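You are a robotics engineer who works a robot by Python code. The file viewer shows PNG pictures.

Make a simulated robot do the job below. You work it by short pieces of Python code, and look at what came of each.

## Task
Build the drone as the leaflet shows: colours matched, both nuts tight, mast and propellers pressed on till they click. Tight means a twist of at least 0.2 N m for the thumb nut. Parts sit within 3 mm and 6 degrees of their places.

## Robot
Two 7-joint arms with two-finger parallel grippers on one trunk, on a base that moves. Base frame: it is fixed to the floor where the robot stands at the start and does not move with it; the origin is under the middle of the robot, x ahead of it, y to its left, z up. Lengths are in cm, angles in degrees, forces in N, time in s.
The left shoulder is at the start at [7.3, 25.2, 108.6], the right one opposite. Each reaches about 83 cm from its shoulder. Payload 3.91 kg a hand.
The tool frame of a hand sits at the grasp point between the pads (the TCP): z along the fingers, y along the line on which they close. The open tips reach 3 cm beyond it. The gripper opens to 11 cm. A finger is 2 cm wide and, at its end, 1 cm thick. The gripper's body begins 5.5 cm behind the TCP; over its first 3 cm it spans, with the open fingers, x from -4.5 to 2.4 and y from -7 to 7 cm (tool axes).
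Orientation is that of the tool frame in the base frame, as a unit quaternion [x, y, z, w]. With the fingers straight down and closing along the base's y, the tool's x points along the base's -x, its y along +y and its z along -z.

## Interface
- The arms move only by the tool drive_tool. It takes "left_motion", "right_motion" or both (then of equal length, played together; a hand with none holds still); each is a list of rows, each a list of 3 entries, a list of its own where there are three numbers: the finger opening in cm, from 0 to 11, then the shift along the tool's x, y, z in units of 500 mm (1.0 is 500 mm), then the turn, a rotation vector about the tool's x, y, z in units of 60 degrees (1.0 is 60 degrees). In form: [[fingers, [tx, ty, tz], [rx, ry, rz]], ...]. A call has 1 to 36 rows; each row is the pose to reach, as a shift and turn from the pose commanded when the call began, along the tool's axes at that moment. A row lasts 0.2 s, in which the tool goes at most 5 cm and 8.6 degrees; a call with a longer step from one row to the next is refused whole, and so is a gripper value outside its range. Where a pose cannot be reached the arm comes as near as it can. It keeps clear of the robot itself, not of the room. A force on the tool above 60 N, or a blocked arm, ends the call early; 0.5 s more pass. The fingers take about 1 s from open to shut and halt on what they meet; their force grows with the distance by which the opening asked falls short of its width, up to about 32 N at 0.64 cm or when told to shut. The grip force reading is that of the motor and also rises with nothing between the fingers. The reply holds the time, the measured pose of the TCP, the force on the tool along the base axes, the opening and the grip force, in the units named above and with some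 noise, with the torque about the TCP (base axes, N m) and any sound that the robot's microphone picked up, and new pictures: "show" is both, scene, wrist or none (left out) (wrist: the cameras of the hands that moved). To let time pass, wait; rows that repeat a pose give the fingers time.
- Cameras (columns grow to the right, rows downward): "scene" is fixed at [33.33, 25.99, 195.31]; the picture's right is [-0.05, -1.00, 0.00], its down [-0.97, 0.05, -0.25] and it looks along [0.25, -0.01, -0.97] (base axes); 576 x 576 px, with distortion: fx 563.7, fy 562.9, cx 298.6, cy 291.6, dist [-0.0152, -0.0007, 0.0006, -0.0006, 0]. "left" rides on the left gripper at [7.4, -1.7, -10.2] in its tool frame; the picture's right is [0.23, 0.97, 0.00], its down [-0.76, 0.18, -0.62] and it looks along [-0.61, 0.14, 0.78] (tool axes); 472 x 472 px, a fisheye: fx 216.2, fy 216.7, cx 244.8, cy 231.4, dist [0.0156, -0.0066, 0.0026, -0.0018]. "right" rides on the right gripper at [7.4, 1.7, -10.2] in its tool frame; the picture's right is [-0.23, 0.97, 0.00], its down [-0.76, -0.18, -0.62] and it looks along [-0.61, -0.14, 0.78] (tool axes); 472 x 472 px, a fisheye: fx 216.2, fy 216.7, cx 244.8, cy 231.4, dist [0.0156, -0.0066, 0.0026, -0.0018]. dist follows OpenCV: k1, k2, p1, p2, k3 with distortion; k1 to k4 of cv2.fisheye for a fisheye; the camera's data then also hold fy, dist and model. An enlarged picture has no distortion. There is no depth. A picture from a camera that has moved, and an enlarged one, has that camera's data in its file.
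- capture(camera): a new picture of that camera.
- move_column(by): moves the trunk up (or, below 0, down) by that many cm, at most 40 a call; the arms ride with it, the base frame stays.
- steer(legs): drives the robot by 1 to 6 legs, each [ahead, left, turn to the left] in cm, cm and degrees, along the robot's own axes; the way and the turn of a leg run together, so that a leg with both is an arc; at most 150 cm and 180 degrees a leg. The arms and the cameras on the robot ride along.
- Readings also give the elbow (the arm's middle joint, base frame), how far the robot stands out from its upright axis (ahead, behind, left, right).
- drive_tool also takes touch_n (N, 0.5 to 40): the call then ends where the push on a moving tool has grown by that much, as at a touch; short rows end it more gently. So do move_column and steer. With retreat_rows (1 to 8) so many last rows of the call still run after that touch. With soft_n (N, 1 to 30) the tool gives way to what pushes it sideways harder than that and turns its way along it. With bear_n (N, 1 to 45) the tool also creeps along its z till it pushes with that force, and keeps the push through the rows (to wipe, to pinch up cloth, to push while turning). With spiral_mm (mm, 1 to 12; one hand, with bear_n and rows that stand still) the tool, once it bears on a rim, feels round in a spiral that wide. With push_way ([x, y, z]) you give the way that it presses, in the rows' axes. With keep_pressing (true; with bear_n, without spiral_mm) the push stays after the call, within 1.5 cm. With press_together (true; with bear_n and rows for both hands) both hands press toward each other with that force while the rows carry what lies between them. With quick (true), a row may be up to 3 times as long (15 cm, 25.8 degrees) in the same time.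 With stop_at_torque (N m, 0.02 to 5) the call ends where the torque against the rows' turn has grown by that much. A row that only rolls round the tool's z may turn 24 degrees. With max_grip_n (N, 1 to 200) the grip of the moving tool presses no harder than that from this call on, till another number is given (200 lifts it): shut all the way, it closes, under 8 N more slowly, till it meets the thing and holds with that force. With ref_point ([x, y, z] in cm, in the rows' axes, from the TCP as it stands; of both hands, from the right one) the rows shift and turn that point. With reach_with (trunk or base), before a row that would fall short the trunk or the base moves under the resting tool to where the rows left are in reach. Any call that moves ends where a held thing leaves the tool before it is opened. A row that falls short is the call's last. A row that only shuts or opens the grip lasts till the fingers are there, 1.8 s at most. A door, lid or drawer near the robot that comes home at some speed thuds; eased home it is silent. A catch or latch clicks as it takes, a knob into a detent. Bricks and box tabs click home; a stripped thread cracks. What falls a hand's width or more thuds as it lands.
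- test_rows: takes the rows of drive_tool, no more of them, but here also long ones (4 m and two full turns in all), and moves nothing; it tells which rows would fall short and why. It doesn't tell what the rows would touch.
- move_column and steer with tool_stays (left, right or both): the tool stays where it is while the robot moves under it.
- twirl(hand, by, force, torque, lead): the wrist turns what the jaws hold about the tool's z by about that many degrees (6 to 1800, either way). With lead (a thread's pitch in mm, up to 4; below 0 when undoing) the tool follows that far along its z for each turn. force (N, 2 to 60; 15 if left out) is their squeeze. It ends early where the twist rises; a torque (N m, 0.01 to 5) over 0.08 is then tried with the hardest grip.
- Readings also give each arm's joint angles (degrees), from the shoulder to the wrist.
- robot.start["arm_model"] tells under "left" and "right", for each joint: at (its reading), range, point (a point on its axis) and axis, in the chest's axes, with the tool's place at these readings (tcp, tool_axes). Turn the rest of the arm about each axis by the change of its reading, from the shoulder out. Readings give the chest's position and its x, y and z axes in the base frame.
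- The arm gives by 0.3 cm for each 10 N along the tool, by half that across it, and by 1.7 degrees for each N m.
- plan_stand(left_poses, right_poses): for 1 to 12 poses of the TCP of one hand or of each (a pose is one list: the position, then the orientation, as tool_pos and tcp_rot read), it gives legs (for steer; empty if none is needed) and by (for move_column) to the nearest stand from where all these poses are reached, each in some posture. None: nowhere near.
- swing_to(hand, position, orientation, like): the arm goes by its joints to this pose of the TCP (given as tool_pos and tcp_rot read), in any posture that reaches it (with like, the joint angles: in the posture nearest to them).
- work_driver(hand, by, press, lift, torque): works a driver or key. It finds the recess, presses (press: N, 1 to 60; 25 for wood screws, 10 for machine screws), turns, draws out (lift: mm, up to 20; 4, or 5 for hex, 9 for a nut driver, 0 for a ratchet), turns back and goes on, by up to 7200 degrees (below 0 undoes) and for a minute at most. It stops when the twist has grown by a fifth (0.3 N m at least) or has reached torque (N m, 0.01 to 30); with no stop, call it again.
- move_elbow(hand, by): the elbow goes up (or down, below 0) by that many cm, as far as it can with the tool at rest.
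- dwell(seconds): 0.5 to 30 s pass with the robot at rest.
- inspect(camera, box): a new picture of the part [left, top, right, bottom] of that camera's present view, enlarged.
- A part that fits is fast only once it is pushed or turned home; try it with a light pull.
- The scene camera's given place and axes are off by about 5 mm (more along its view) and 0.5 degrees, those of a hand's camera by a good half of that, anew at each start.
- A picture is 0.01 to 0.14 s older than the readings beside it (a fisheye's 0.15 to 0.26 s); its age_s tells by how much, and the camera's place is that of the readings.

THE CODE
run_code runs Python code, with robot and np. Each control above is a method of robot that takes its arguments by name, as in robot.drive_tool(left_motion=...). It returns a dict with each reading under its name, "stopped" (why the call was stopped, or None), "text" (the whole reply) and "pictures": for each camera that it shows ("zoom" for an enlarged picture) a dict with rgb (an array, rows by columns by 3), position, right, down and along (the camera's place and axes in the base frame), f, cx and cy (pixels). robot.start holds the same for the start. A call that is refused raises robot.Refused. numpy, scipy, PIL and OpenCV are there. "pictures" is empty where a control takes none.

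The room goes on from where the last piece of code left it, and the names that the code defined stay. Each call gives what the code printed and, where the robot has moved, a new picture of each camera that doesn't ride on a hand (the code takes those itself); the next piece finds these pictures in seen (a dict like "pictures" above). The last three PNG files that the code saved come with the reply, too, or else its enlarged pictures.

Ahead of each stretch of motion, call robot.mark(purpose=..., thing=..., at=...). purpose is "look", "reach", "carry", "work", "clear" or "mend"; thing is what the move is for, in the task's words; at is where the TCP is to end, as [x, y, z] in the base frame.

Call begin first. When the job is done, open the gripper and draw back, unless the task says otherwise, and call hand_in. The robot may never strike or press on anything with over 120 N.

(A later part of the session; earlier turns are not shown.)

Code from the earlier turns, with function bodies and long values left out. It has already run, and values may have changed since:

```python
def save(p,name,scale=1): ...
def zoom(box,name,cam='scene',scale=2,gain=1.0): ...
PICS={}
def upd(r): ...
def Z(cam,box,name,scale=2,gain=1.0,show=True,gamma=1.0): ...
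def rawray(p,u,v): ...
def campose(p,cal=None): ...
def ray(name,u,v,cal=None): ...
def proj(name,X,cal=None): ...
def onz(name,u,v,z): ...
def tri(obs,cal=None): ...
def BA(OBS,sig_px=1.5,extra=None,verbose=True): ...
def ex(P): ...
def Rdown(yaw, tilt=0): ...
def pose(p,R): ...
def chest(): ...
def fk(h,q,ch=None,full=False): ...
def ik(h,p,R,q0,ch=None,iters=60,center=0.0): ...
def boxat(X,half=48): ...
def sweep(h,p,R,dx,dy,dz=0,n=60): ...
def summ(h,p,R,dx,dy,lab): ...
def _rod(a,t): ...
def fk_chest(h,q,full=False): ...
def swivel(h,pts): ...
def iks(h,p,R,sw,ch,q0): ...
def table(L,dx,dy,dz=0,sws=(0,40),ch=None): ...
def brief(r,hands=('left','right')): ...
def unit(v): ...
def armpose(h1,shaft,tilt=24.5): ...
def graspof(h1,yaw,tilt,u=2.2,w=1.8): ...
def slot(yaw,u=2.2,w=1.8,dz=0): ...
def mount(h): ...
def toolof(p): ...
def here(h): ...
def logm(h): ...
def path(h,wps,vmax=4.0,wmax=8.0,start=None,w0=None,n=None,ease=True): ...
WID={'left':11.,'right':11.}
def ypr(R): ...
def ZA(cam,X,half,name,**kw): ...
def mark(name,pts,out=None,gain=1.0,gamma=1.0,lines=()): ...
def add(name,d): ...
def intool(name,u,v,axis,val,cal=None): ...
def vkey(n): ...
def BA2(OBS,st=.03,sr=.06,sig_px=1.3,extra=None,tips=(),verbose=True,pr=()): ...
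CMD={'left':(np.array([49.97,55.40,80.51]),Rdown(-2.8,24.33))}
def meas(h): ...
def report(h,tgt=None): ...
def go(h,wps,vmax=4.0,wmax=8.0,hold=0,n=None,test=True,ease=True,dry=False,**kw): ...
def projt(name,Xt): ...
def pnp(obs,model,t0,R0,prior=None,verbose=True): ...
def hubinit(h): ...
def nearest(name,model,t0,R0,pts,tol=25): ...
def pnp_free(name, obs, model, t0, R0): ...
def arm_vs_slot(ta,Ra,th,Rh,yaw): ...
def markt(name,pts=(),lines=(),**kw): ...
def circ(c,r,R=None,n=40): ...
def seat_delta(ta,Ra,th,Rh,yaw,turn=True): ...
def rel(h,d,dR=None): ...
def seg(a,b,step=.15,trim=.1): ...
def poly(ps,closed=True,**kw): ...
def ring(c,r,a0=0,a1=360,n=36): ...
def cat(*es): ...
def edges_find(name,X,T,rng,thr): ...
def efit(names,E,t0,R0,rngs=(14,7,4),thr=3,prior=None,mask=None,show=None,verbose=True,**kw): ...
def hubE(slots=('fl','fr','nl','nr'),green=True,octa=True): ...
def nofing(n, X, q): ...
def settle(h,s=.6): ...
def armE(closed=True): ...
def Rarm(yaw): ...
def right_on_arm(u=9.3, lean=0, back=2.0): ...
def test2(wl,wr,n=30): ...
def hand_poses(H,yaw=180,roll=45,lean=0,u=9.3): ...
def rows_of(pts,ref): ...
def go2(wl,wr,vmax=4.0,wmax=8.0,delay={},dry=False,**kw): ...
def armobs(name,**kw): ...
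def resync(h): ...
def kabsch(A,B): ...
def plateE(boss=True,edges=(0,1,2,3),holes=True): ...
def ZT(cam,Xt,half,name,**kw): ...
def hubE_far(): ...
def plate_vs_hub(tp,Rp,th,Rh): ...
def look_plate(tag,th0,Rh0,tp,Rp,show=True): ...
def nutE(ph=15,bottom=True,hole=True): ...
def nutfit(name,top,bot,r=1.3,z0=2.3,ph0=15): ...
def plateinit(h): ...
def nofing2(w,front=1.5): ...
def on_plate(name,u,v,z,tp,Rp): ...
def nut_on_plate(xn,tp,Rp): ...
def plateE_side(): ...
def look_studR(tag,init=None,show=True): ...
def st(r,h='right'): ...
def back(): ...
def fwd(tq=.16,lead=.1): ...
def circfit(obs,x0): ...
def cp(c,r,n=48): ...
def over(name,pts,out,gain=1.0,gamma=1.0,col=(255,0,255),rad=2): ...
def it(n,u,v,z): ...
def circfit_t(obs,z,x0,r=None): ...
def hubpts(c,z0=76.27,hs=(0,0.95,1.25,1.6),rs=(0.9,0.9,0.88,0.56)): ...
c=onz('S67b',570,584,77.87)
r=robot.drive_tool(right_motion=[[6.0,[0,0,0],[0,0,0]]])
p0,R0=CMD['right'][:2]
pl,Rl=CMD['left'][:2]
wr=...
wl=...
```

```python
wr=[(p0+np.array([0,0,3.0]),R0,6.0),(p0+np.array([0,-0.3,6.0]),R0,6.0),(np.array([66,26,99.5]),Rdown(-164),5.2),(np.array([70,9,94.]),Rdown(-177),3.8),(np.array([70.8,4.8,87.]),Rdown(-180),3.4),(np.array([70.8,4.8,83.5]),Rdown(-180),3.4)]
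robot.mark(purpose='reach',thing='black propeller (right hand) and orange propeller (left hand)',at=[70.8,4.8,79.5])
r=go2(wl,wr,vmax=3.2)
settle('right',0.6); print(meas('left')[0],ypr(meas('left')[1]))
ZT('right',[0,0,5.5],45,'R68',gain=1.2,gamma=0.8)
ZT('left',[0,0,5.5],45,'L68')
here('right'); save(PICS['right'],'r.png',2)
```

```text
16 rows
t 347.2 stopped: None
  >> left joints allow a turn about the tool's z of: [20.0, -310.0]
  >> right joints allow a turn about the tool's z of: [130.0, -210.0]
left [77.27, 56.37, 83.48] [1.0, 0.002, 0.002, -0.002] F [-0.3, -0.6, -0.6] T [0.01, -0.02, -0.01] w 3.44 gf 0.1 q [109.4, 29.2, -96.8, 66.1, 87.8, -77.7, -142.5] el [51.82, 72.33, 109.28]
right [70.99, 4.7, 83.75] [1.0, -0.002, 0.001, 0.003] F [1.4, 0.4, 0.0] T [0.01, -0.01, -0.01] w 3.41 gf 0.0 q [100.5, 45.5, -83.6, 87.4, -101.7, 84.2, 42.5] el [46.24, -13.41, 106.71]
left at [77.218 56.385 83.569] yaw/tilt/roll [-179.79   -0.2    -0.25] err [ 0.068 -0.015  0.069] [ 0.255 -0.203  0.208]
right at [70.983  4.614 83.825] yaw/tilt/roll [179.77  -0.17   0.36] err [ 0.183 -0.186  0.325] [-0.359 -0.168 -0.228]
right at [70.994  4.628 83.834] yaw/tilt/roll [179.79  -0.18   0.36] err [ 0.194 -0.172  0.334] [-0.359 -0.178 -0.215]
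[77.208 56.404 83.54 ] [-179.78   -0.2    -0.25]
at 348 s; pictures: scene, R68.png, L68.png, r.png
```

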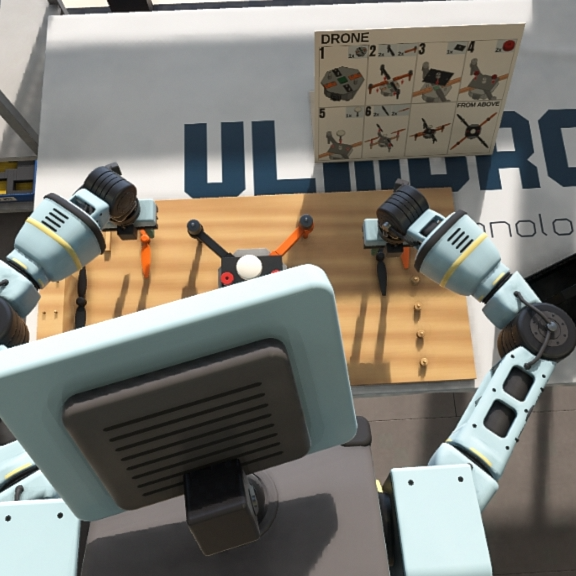

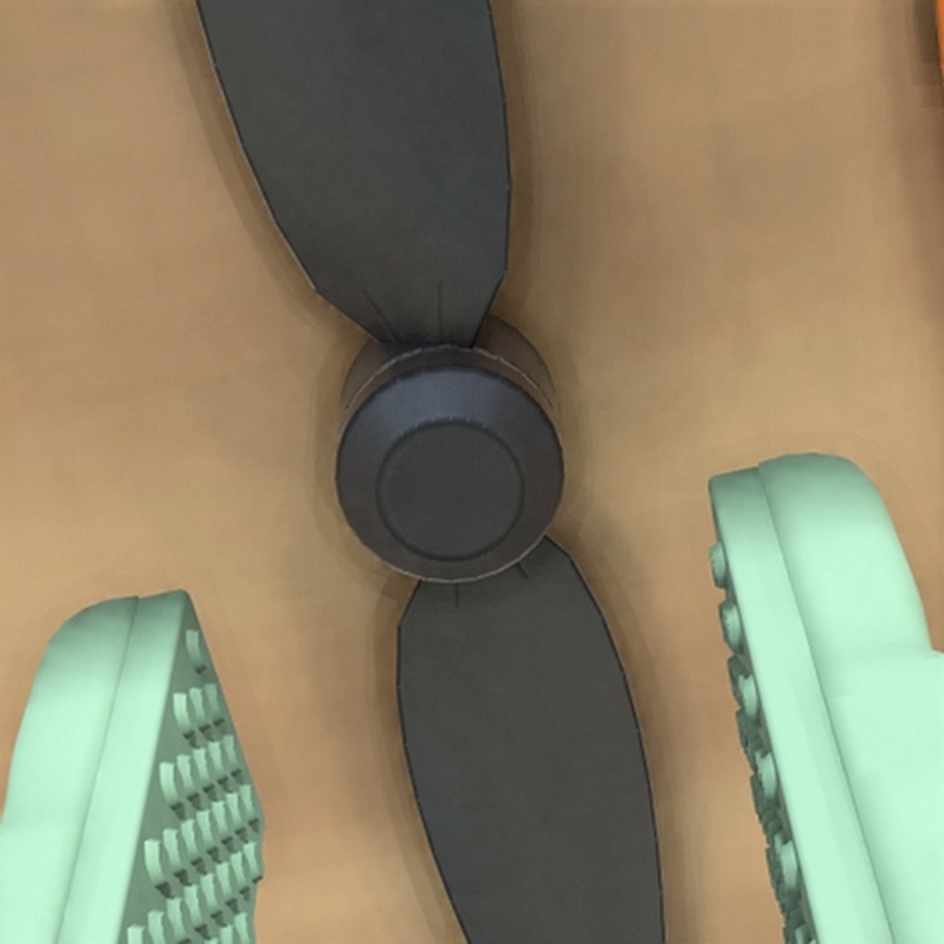

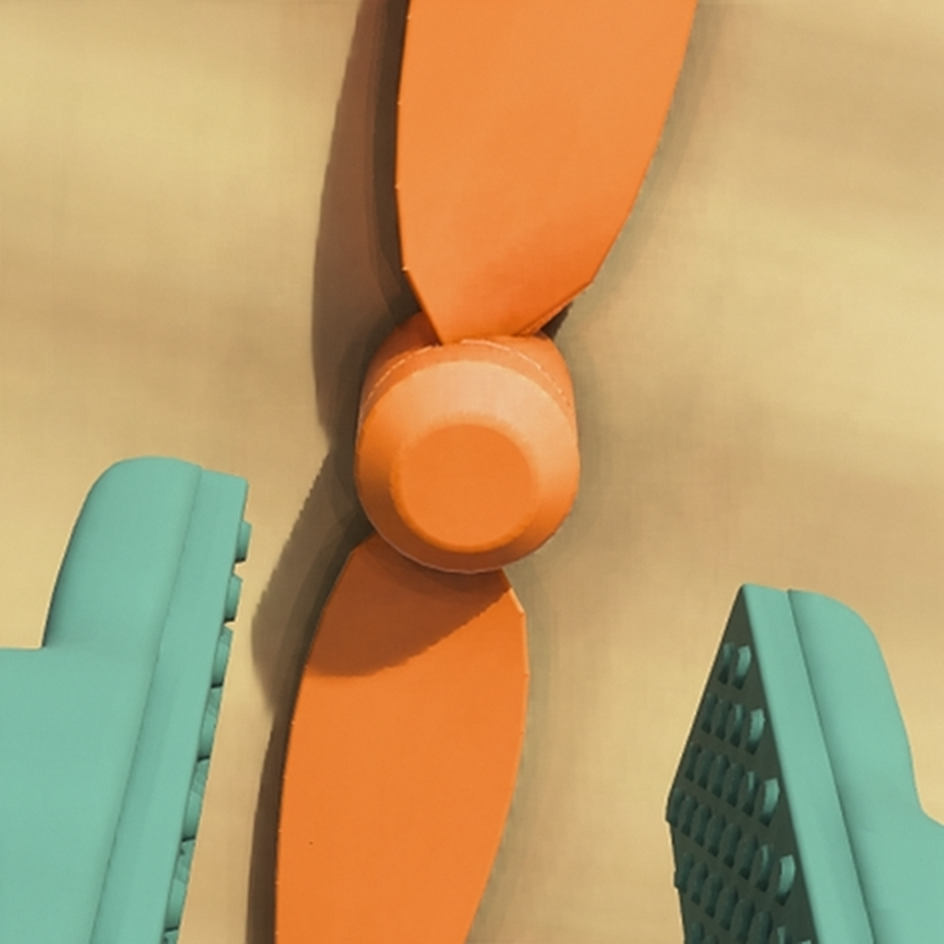

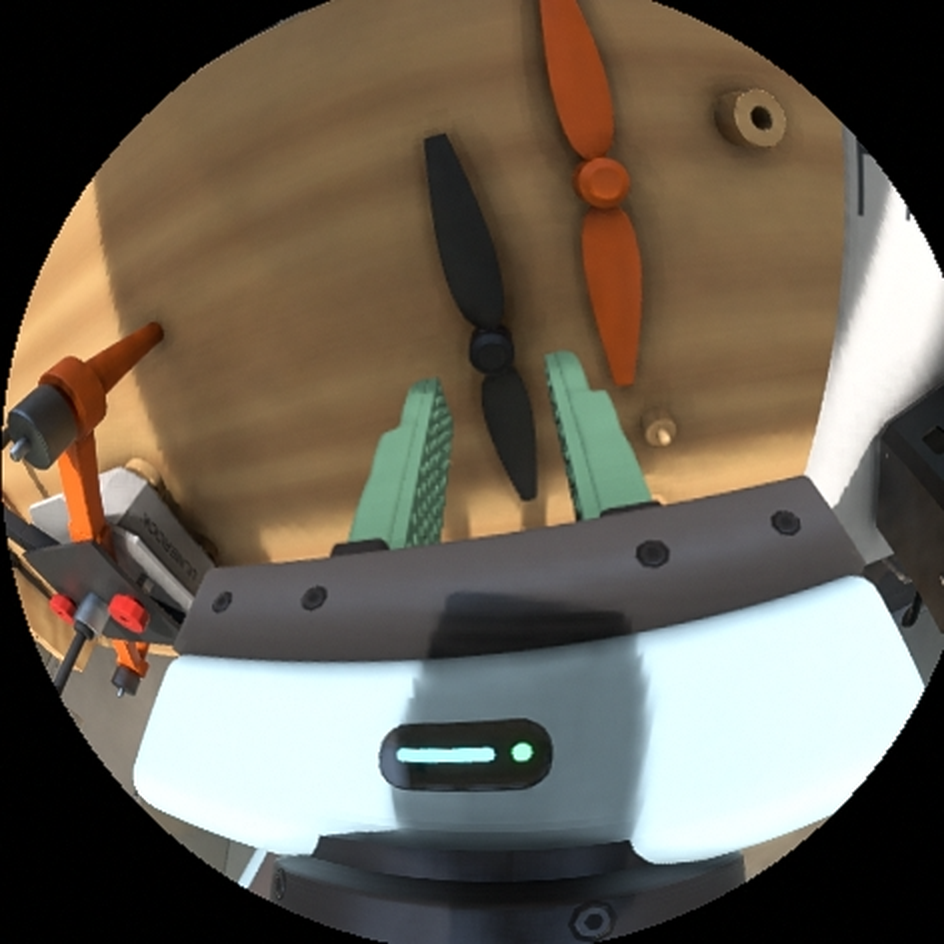

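```python
print('R blk',tri([('R68',450,490),('R60b',457,572)]))
print('L or',tri([('L68',466,484),('L67o',440,510)]))
for z in [77.87]:
    print(onz('R68',450,490,z),onz('L68',466,484,z))
a=onz('right',436,135,76.95); b=onz('right',530,498,76.95); print(a,b,np.degrees(np.arctan2(*(a-b)[[1,0]])),np.linalg.norm(a-b))
print('R or',tri([('right',602,181),('R60o',464,584)]))
here('left'); save(PICS['left'],'l.png',2)
ZA('right',[76.8,21,85.5],22,'R68m',gain=1.3)
ZA('left',[76.8,44.3,85.5],25,'L68m',gain=1.3)
```

```text
R blk (array([71.049,  4.635, 78.249]), [0.04, 0.04])
L or (array([77.127, 56.425, 77.73 ]), [0.06, 0.06])
[70.916  4.687 77.87 ] [77.196 56.499 77.87 ]
[79.811  4.663 76.95 ] [62.212  4.643 76.95 ] 0.06386020485521644 17.59977931775413
R or (array([76.857, -0.648, 78.009]), [0.12, 0.12])
Traceback (most recent call last):
  File "code116", line 8, in <module>
    ZA('right',[76.8,21,85.5],22,'R68m',gain=1.3)
    ~~^^^^^^^^^^^^^^^^^^^^^^^^^^^^^^^^^^^^^^^^^^^
  File "code23", line 6, in ZA
    return Z(cam,[u-half,v-half,u+half,v+half],name,**kw)
  File "code6", line 13, in Z
    r=robot.inspect(camera=cam,box=[int(round(b)) for b in box])
Refused: -7 is not a number from 0 to 472
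at 348 s; pictures: l.png
```

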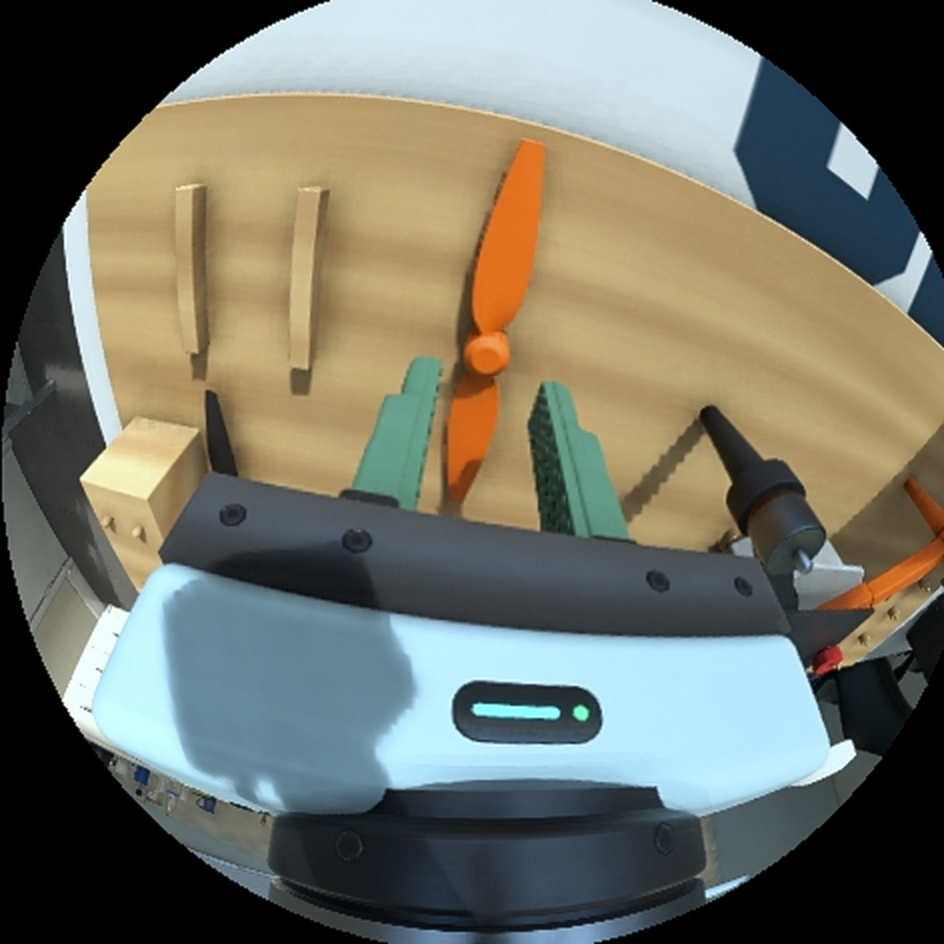

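```python
print(PICS['R68']['f'],PICS['L68']['f'])
for n,a,b in [('R68',(335,470),(564,470)),('L68',(355,465),(580,465)),('R60o',(327,545),(627,560)),('L67o',(333,500),(549,495)),('S67b',(526,592),(637,592))]:
    print(n,[np.linalg.norm(onz(n,*a,z)-onz(n,*b,z)).round(3) for z in (77.0,77.3,77.6)])
ZA('left',[76.8,44.3,85.5],25,'L68m',gain=1.3)
over('R68',hubpts(onz('R68',450,490,77.87),rs=(.95,.95,.93,.6)),'o1.png',gain=1.2,gamma=0.8)
over('L68',hubpts(onz('L68',466,484,77.87),rs=(.95,.95,.93,.6)),'o2.png',col=(0,0,255))
```

```text
1039.8 1046.7
R68 [np.float64(1.956), np.float64(1.921), np.float64(1.886)]
L68 [np.float64(1.952), np.float64(1.917), np.float64(1.883)]
R60o [np.float64(2.007), np.float64(1.982), np.float64(1.956)]
L67o [np.float64(1.942), np.float64(1.926), np.float64(1.911)]
S67b [np.float64(1.982), np.float64(1.977), np.float64(1.972)]
at 348 s; pictures: L68m.png, o1.png, o2.png
```

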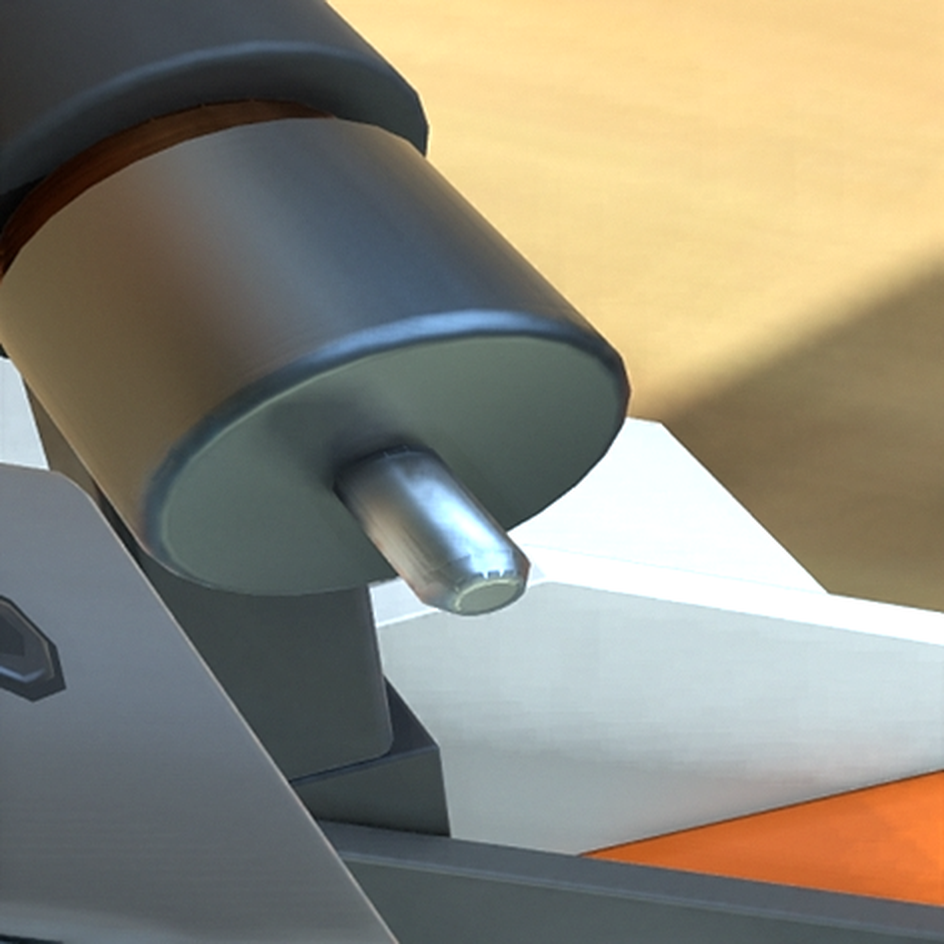

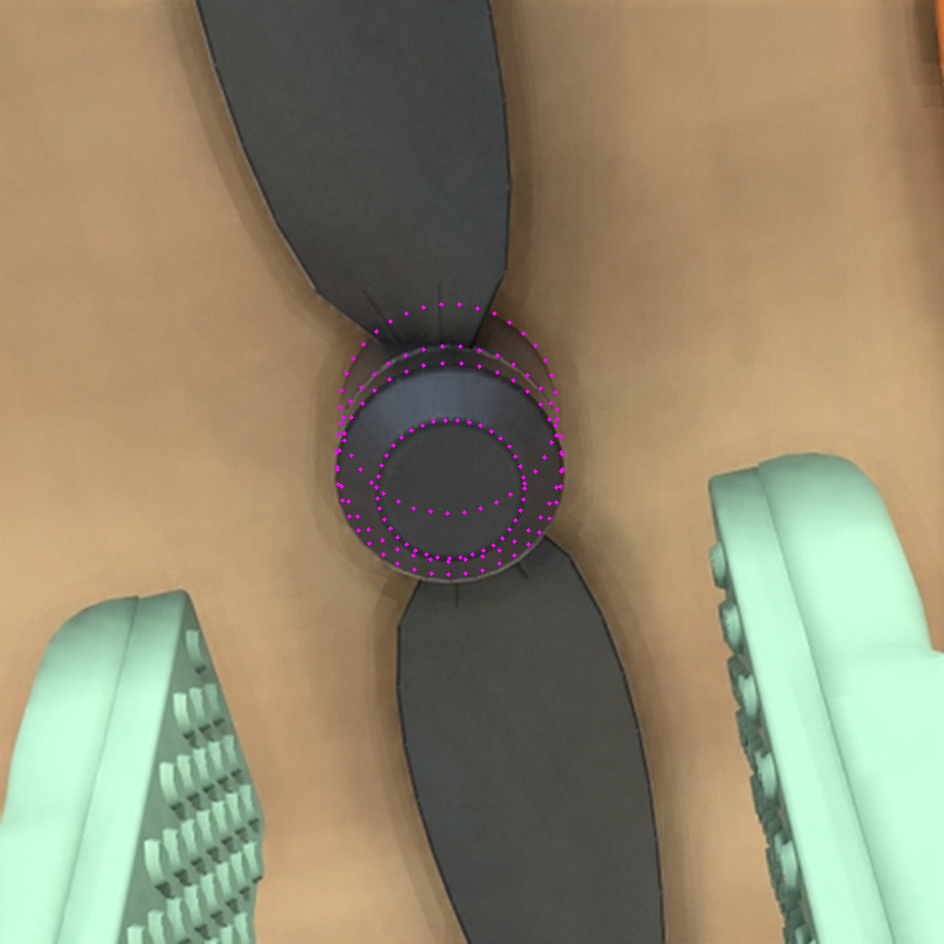

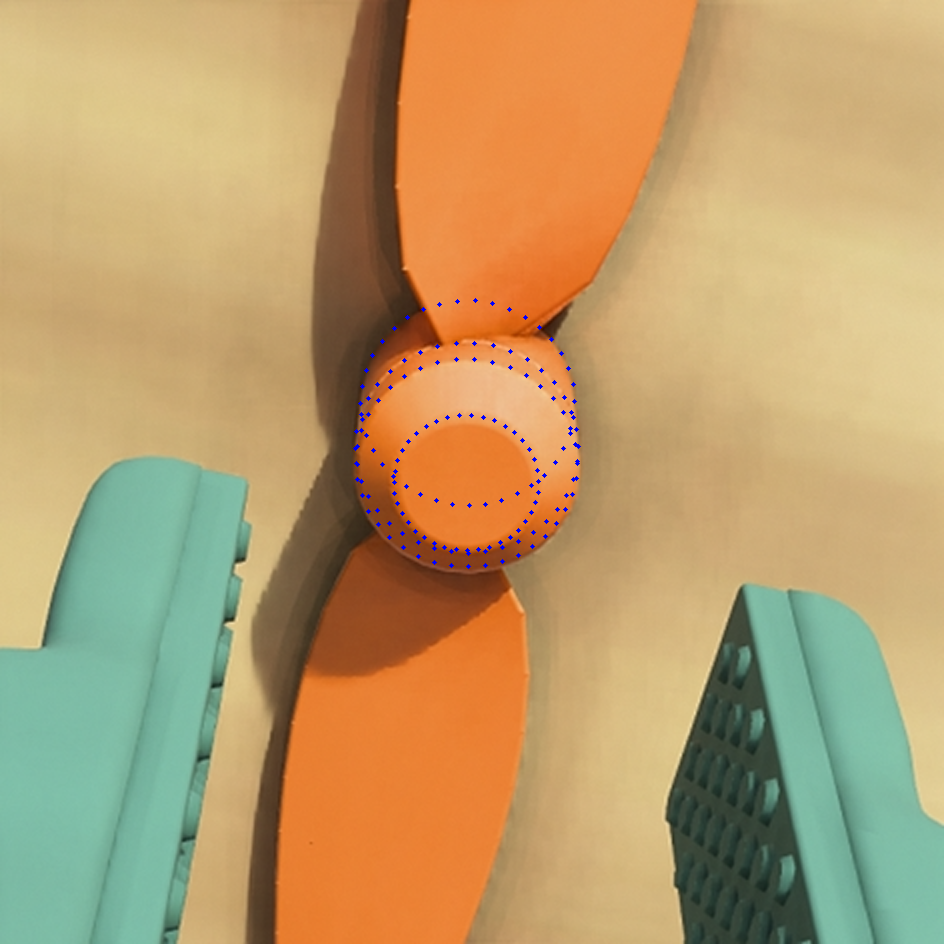

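```python
resync('right'); resync('left')
tr=np.array([70.93,4.68,79.6]); tl=np.array([77.19,56.49,79.6])
wr=[(tr+[0,0,1.5],Rdown(-180),3.0),(tr,Rdown(-180),2.8)]
wl=[(tl+[0,0,1.5],Rdown(-180),3.0),(tl,Rdown(-180),2.8)]
r=go2(wl,wr,vmax=1.3)
settle('right',0.5); print(meas('left')[0],ypr(meas('left')[1]))
ZT('right',[0,0,2.5],45,'R69',gain=1.2,gamma=0.8)
ZT('left',[0,0,2.5],45,'L69')
```

```text
5 rows
t 349.2 stopped: None
  >> left joints allow a turn about the tool's z of: [20.0, -320.0]
  >> right joints allow a turn about the tool's z of: [130.0, -210.0]
left [77.32, 56.42, 79.53] [1.0, -0.001, -0.001, 0.001] F [-0.7, 0.3, -0.6] T [-0.04, -0.02, 0.0] w 2.82 gf 0.1 q [105.3, 27.5, -96.6, 62.0, 86.5, -74.6, -144.9] el [51.61, 71.04, 107.11]
right [70.82, 4.73, 79.53] [1.0, 0.002, -0.002, 0.002] F [0.2, 0.6, 0.3] T [0.01, -0.03, -0.01] w 2.82 gf 0.1 q [96.6, 44.0, -84.6, 84.4, -103.7, 80.0, 41.1] el [46.3, -12.76, 104.68]
left at [77.27  56.427 79.552] yaw/tilt/roll [179.86   0.18   0.12] err [ 0.08  -0.063 -0.048] [-0.121  0.177 -0.144]
right at [70.837  4.713 79.575] yaw/tilt/roll [-179.84    0.23    0.14] err [-0.093  0.033 -0.025] [-0.137  0.234  0.161]
right at [70.834  4.704 79.578] yaw/tilt/roll [-179.91    0.22    0.14] err [-0.096  0.024 -0.022] [-0.141  0.224  0.093]
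[77.259 56.403 79.548] [179.84   0.18   0.13]
at 350 s; pictures: scene, R69.png, L69.png
```

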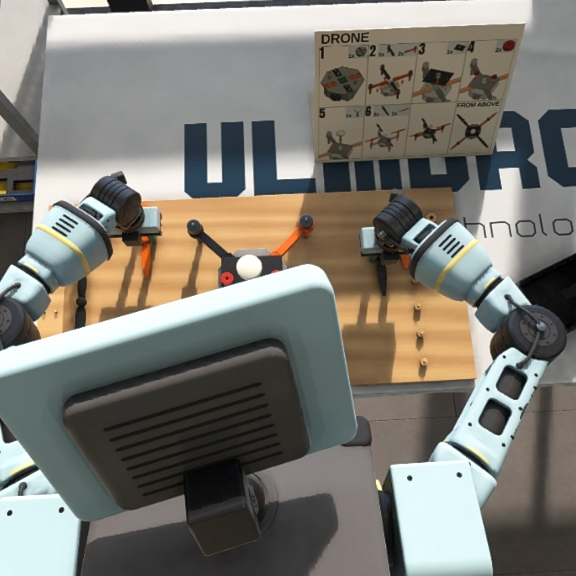

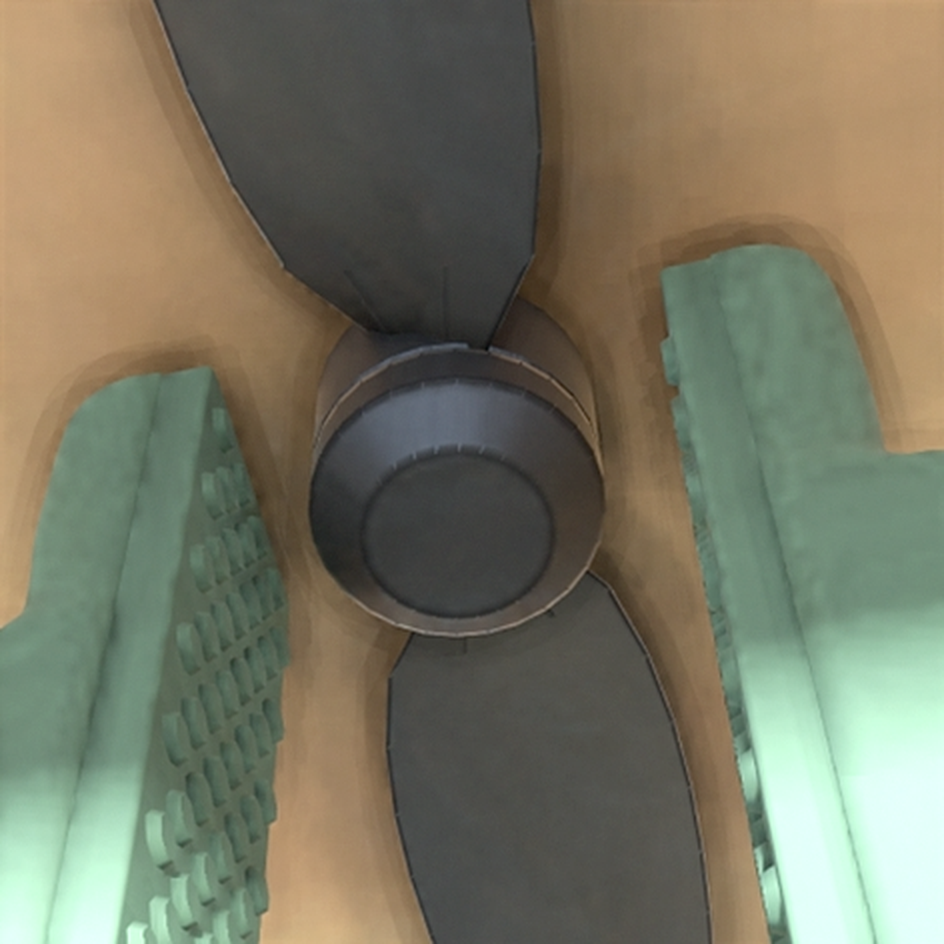

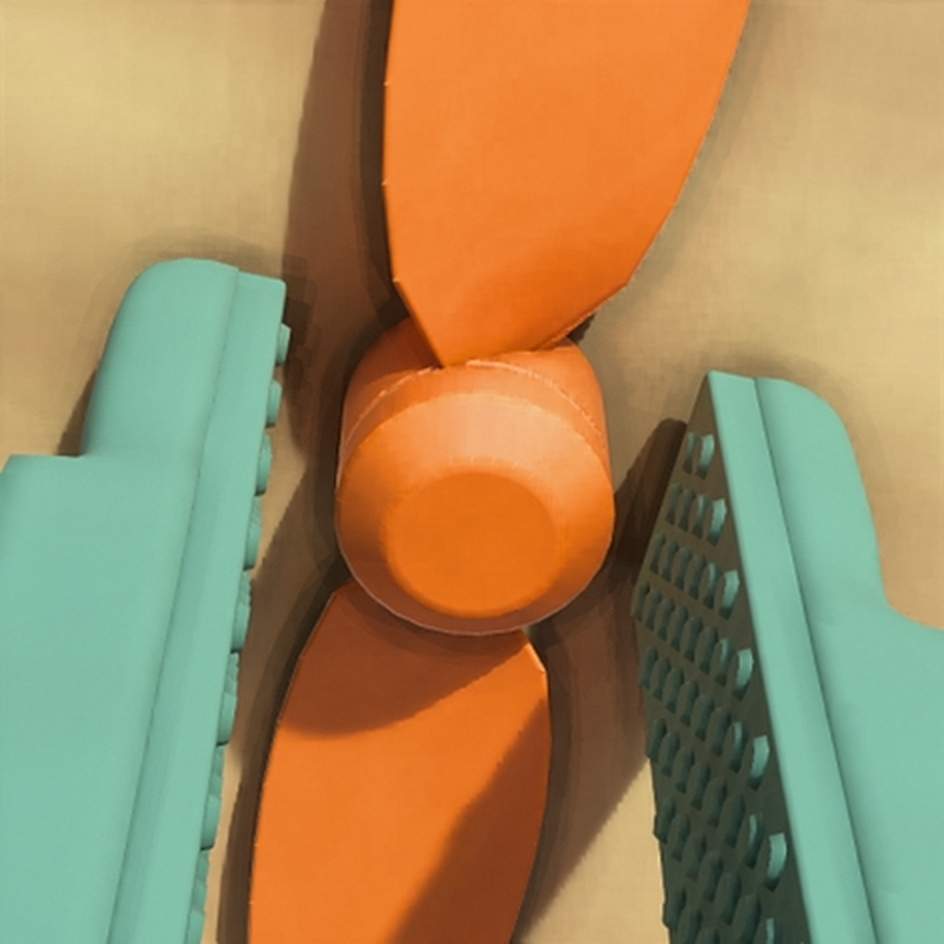

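```python
print(it('R69',458,534,79.578-77.87),it('L69',470,541,79.548-77.87))
r=robot.drive_tool(left_motion=[[0,[0,0,0],[0,0,0]]],right_motion=[[0,[0,0,0],[0,0,0]]]); upd(r); brief(r); WID['left']=WID['right']=0
ZT('right',[0,0,2.5],45,'R70',gain=1.2,gamma=0.8)
ZT('left',[0,0,2.5],45,'L70')
```

```text
[ 0.13  -0.031  1.708] [ 0.093 -0.029  1.678]
t 350.2 stopped: None
  >> left_mean force: [0.04, 0.27, 0.01]
  >> right_mean force: [0.09, -0.34, 0.12]
  >> left joints allow a turn about the tool's z of: [20.0, -320.0]
  >> right joints allow a turn about the tool's z of: [130.0, -210.0]
left [77.31, 56.4, 79.52] [1.0, -0.001, -0.001, 0.001] F [-0.2, 0.1, 0.1] T [-0.02, 0.0, -0.04] w 1.79 gf 32.2 q [105.3, 27.5, -96.6, 62.0, 86.5, -74.6, -144.9] el [51.61, 71.04, 107.11]
right [70.82, 4.72, 79.53] [1.0, 0.001, -0.002, 0.002] F [0.0, 0.1, 0.7] T [-0.01, -0.02, 0.03] w 1.8 gf 32.1 q [96.6, 44.0, -84.6, 84.4, -103.7, 80.0, 41.2] el [46.51, -12.83, 104.83]
at 350 s; pictures: scene, R70.png, L70.png
```

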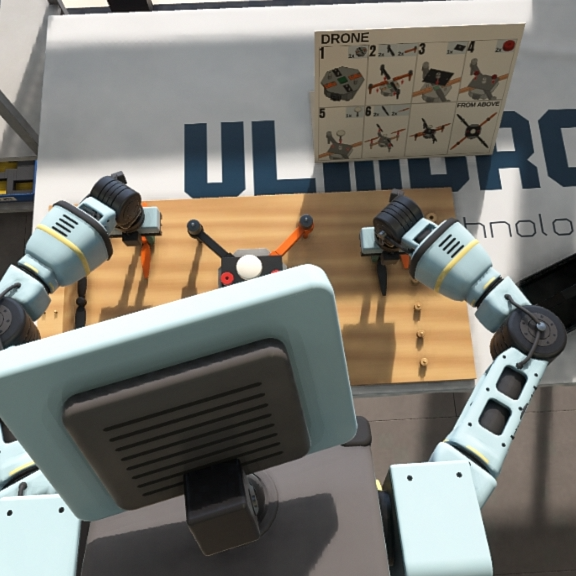

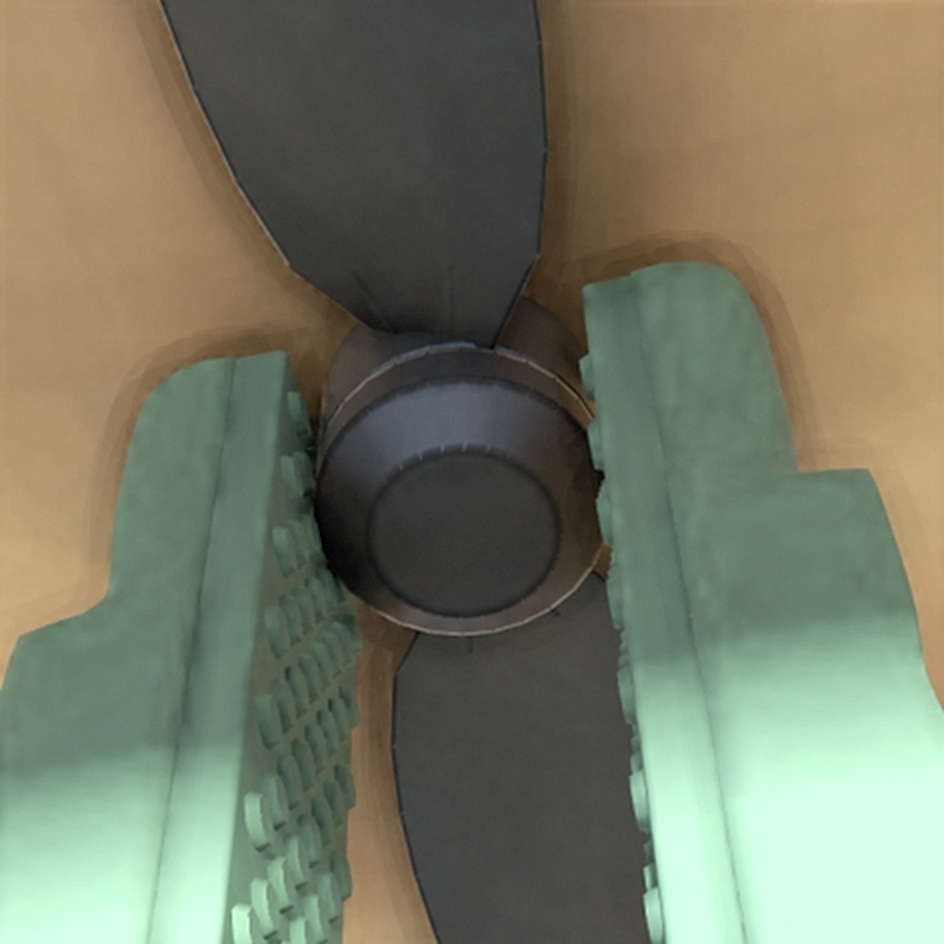

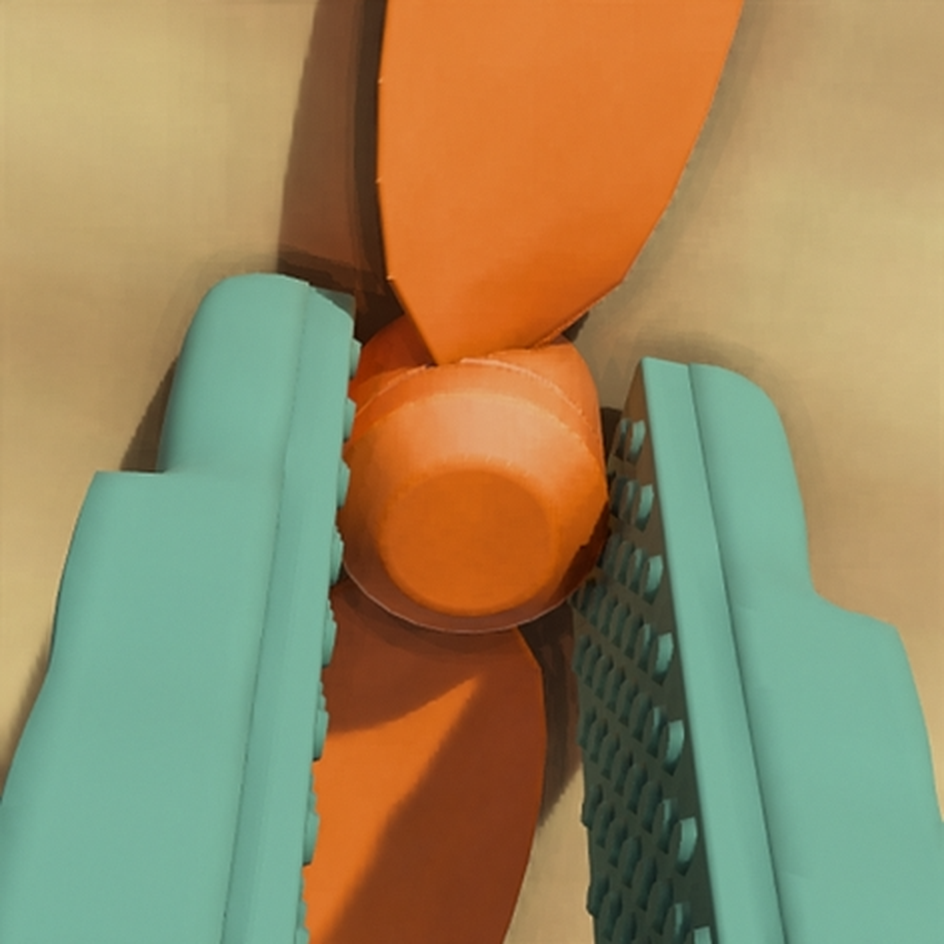

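```python
print('hub top R',tri([('R68',450,490),('R69',458,534)]),'L',tri([('L68',466,484),('L69',470,541)]))
INH={'right':it('R70',464,532,1.71),'left':it('L70',466,540,1.68)}; print(INH)
ZA('scene',[76.8,44.3,85.5],14,'S70fl',gain=1.3)
ZA('scene',[76.8,21,85.5],14,'S70fr',gain=1.6)
pr=CMD['right'][0]; pl=CMD['left'][0]
wr=[(pr+[0,0,3],Rdown(-180),0),(pr+[-1.5,0.8,10],Rdown(-177),0),(np.array([65,9.5,93.5]),Rdown(-162),0),(np.array([58,16.3,93.5]),Rdown(-140),0),(np.array([55.66,18.74,92.3]),Rdown(-135),0)]
wl=[(pl+[0,0,3],Rdown(-180),0),(pl+[-1.5,0,10],Rdown(-180),0),(np.array([69,55,93.5]),Rdown(-192),0),(np.array([59,49.6,93.5]),Rdown(-217),0),(np.array([55.66,46.56,92.3]),Rdown(-225),0)]
go2(wl,wr,vmax=3.0,dry=True)
```

```text
hub top R (array([70.866,  4.718, 77.751]), [0.02, 0.02]) L (array([77.023, 56.416, 77.465]), [0.04, 0.04])
{'right': array([0.134, 0.008, 1.71 ]), 'left': array([ 0.094, -0.056,  1.68 ])}
NOT MOVED: 14 every row is in reach
at 350 s; pictures: scene, S70fl.png, S70fr.png
```

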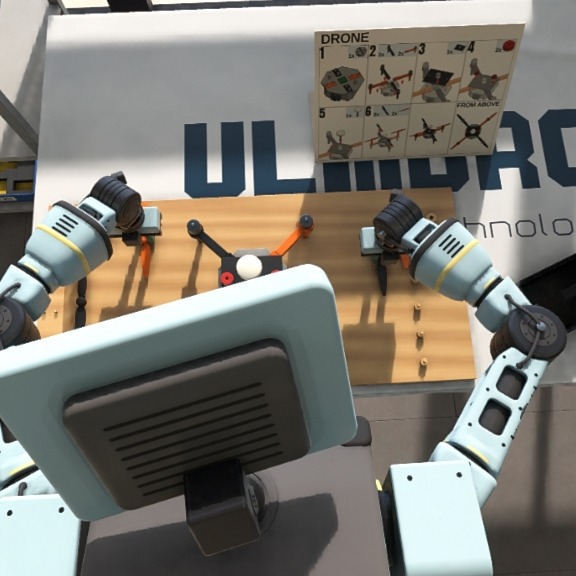

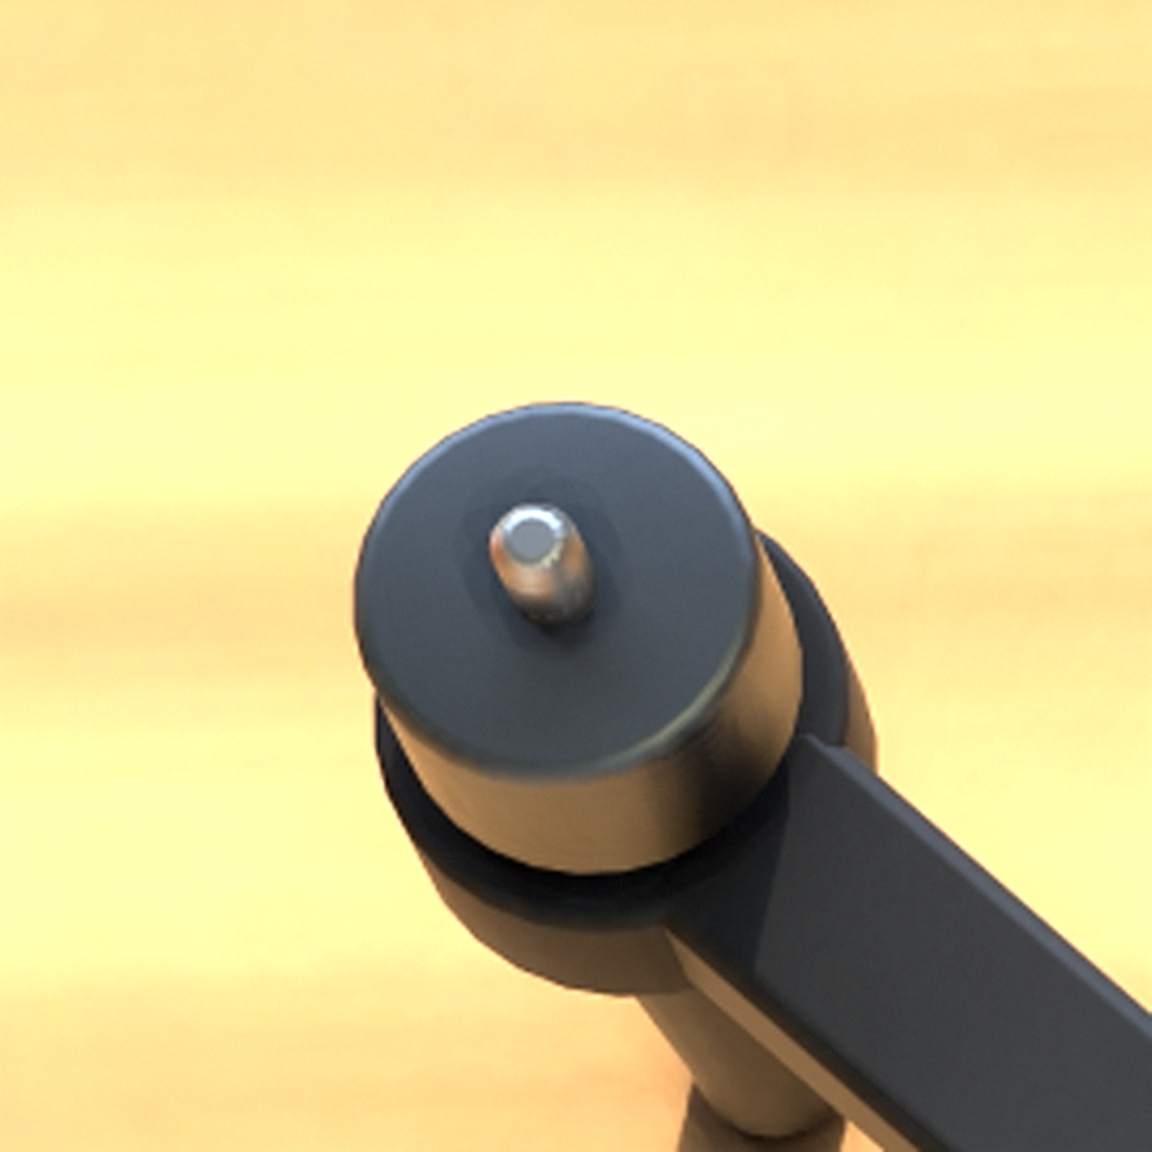

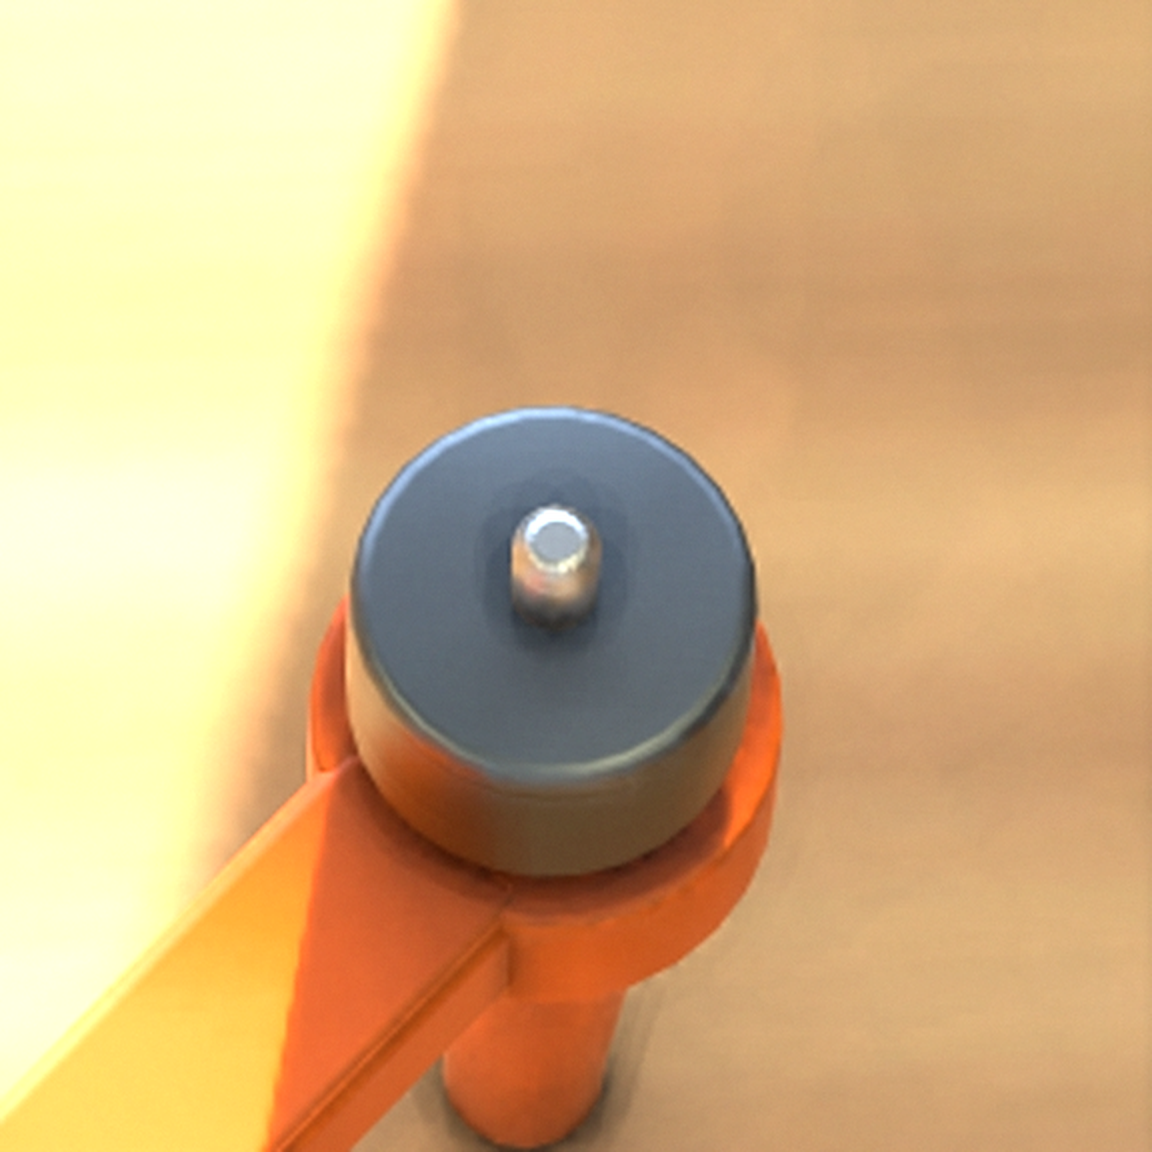

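```python
print('FL tip',tri([('L68m',488,594),('S70fl',531,540)]),'base',tri([('L68m',390,477),('S70fl',557,588)]))
for z in (86.5,): print('FR tip',onz('S70fr',555,542,z),'FL',onz('S70fl',531,540,z))
print('motor dia',np.linalg.norm(onz('S70fr',350,595,85.5)-onz('S70fr',757,595,85.5)))
robot.mark(purpose='carry',thing='black propeller (right hand) and orange propeller (left hand)',at=[53.4,21.0,88.9])
r=go2(wl,wr,vmax=3.0)
settle('right',0.6); print(meas('left')[0],ypr(meas('left')[1]))
ZA('right',[53.4,21.0,85.8],30,'R71',gain=1.3,gamma=0.8)
ZA('left',[53.4,44.3,85.8],30,'L71',gain=1.0)
```

```text
FL tip (array([76.682, 44.478, 86.667]), [0.0, 0.0]) base (array([76.668, 44.454, 85.803]), [0.0, 0.0])
FR tip [76.733 21.235 86.5  ] FL [76.744 44.509 86.5  ]
motor dia 2.7683816675288124
14 rows
t 353.7 stopped: None
  >> left joints allow a turn about the tool's z of: [30.0, -310.0]
  >> right joints allow a turn about the tool's z of: [130.0, -210.0]
left [55.57, 46.86, 92.23] [0.922, -0.387, 0.0, 0.003] F [-0.2, 0.3, -0.7] T [0.0, -0.04, 0.03] w 1.79 gf 32.1 q [118.9, 38.9, -96.0, 122.8, 88.7, -84.8, -141.9] el [49.15, 77.11, 113.58]
right [55.43, 18.77, 92.45] [0.924, 0.383, -0.001, 0.0] F [0.0, 0.1, -1.1] T [0.03, 0.03, -0.04] w 1.8 gf 32.5 q [108.1, 40.7, -83.7, 123.9, -95.3, 94.1, 38.0] el [48.7, -11.41, 109.55]
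left at [55.5   46.916 92.261] yaw/tilt/roll [134.51  -0.13   0.33] err [-0.16   0.356 -0.039] [-0.328  0.14  -0.494]
right at [55.437 18.669 92.494] yaw/tilt/roll [-134.98    0.11   -0.05] err [-0.223 -0.071  0.194] [-0.046  0.114  0.02 ]
right at [55.466 18.654 92.493] yaw/tilt/roll [-135.      0.1    -0.06] err [-0.194 -0.086  0.193] [-0.029  0.117  0.004]
[55.525 46.914 92.256] [134.57  -0.14   0.33]
at 354 s; pictures: scene, R71.png, L71.png
```

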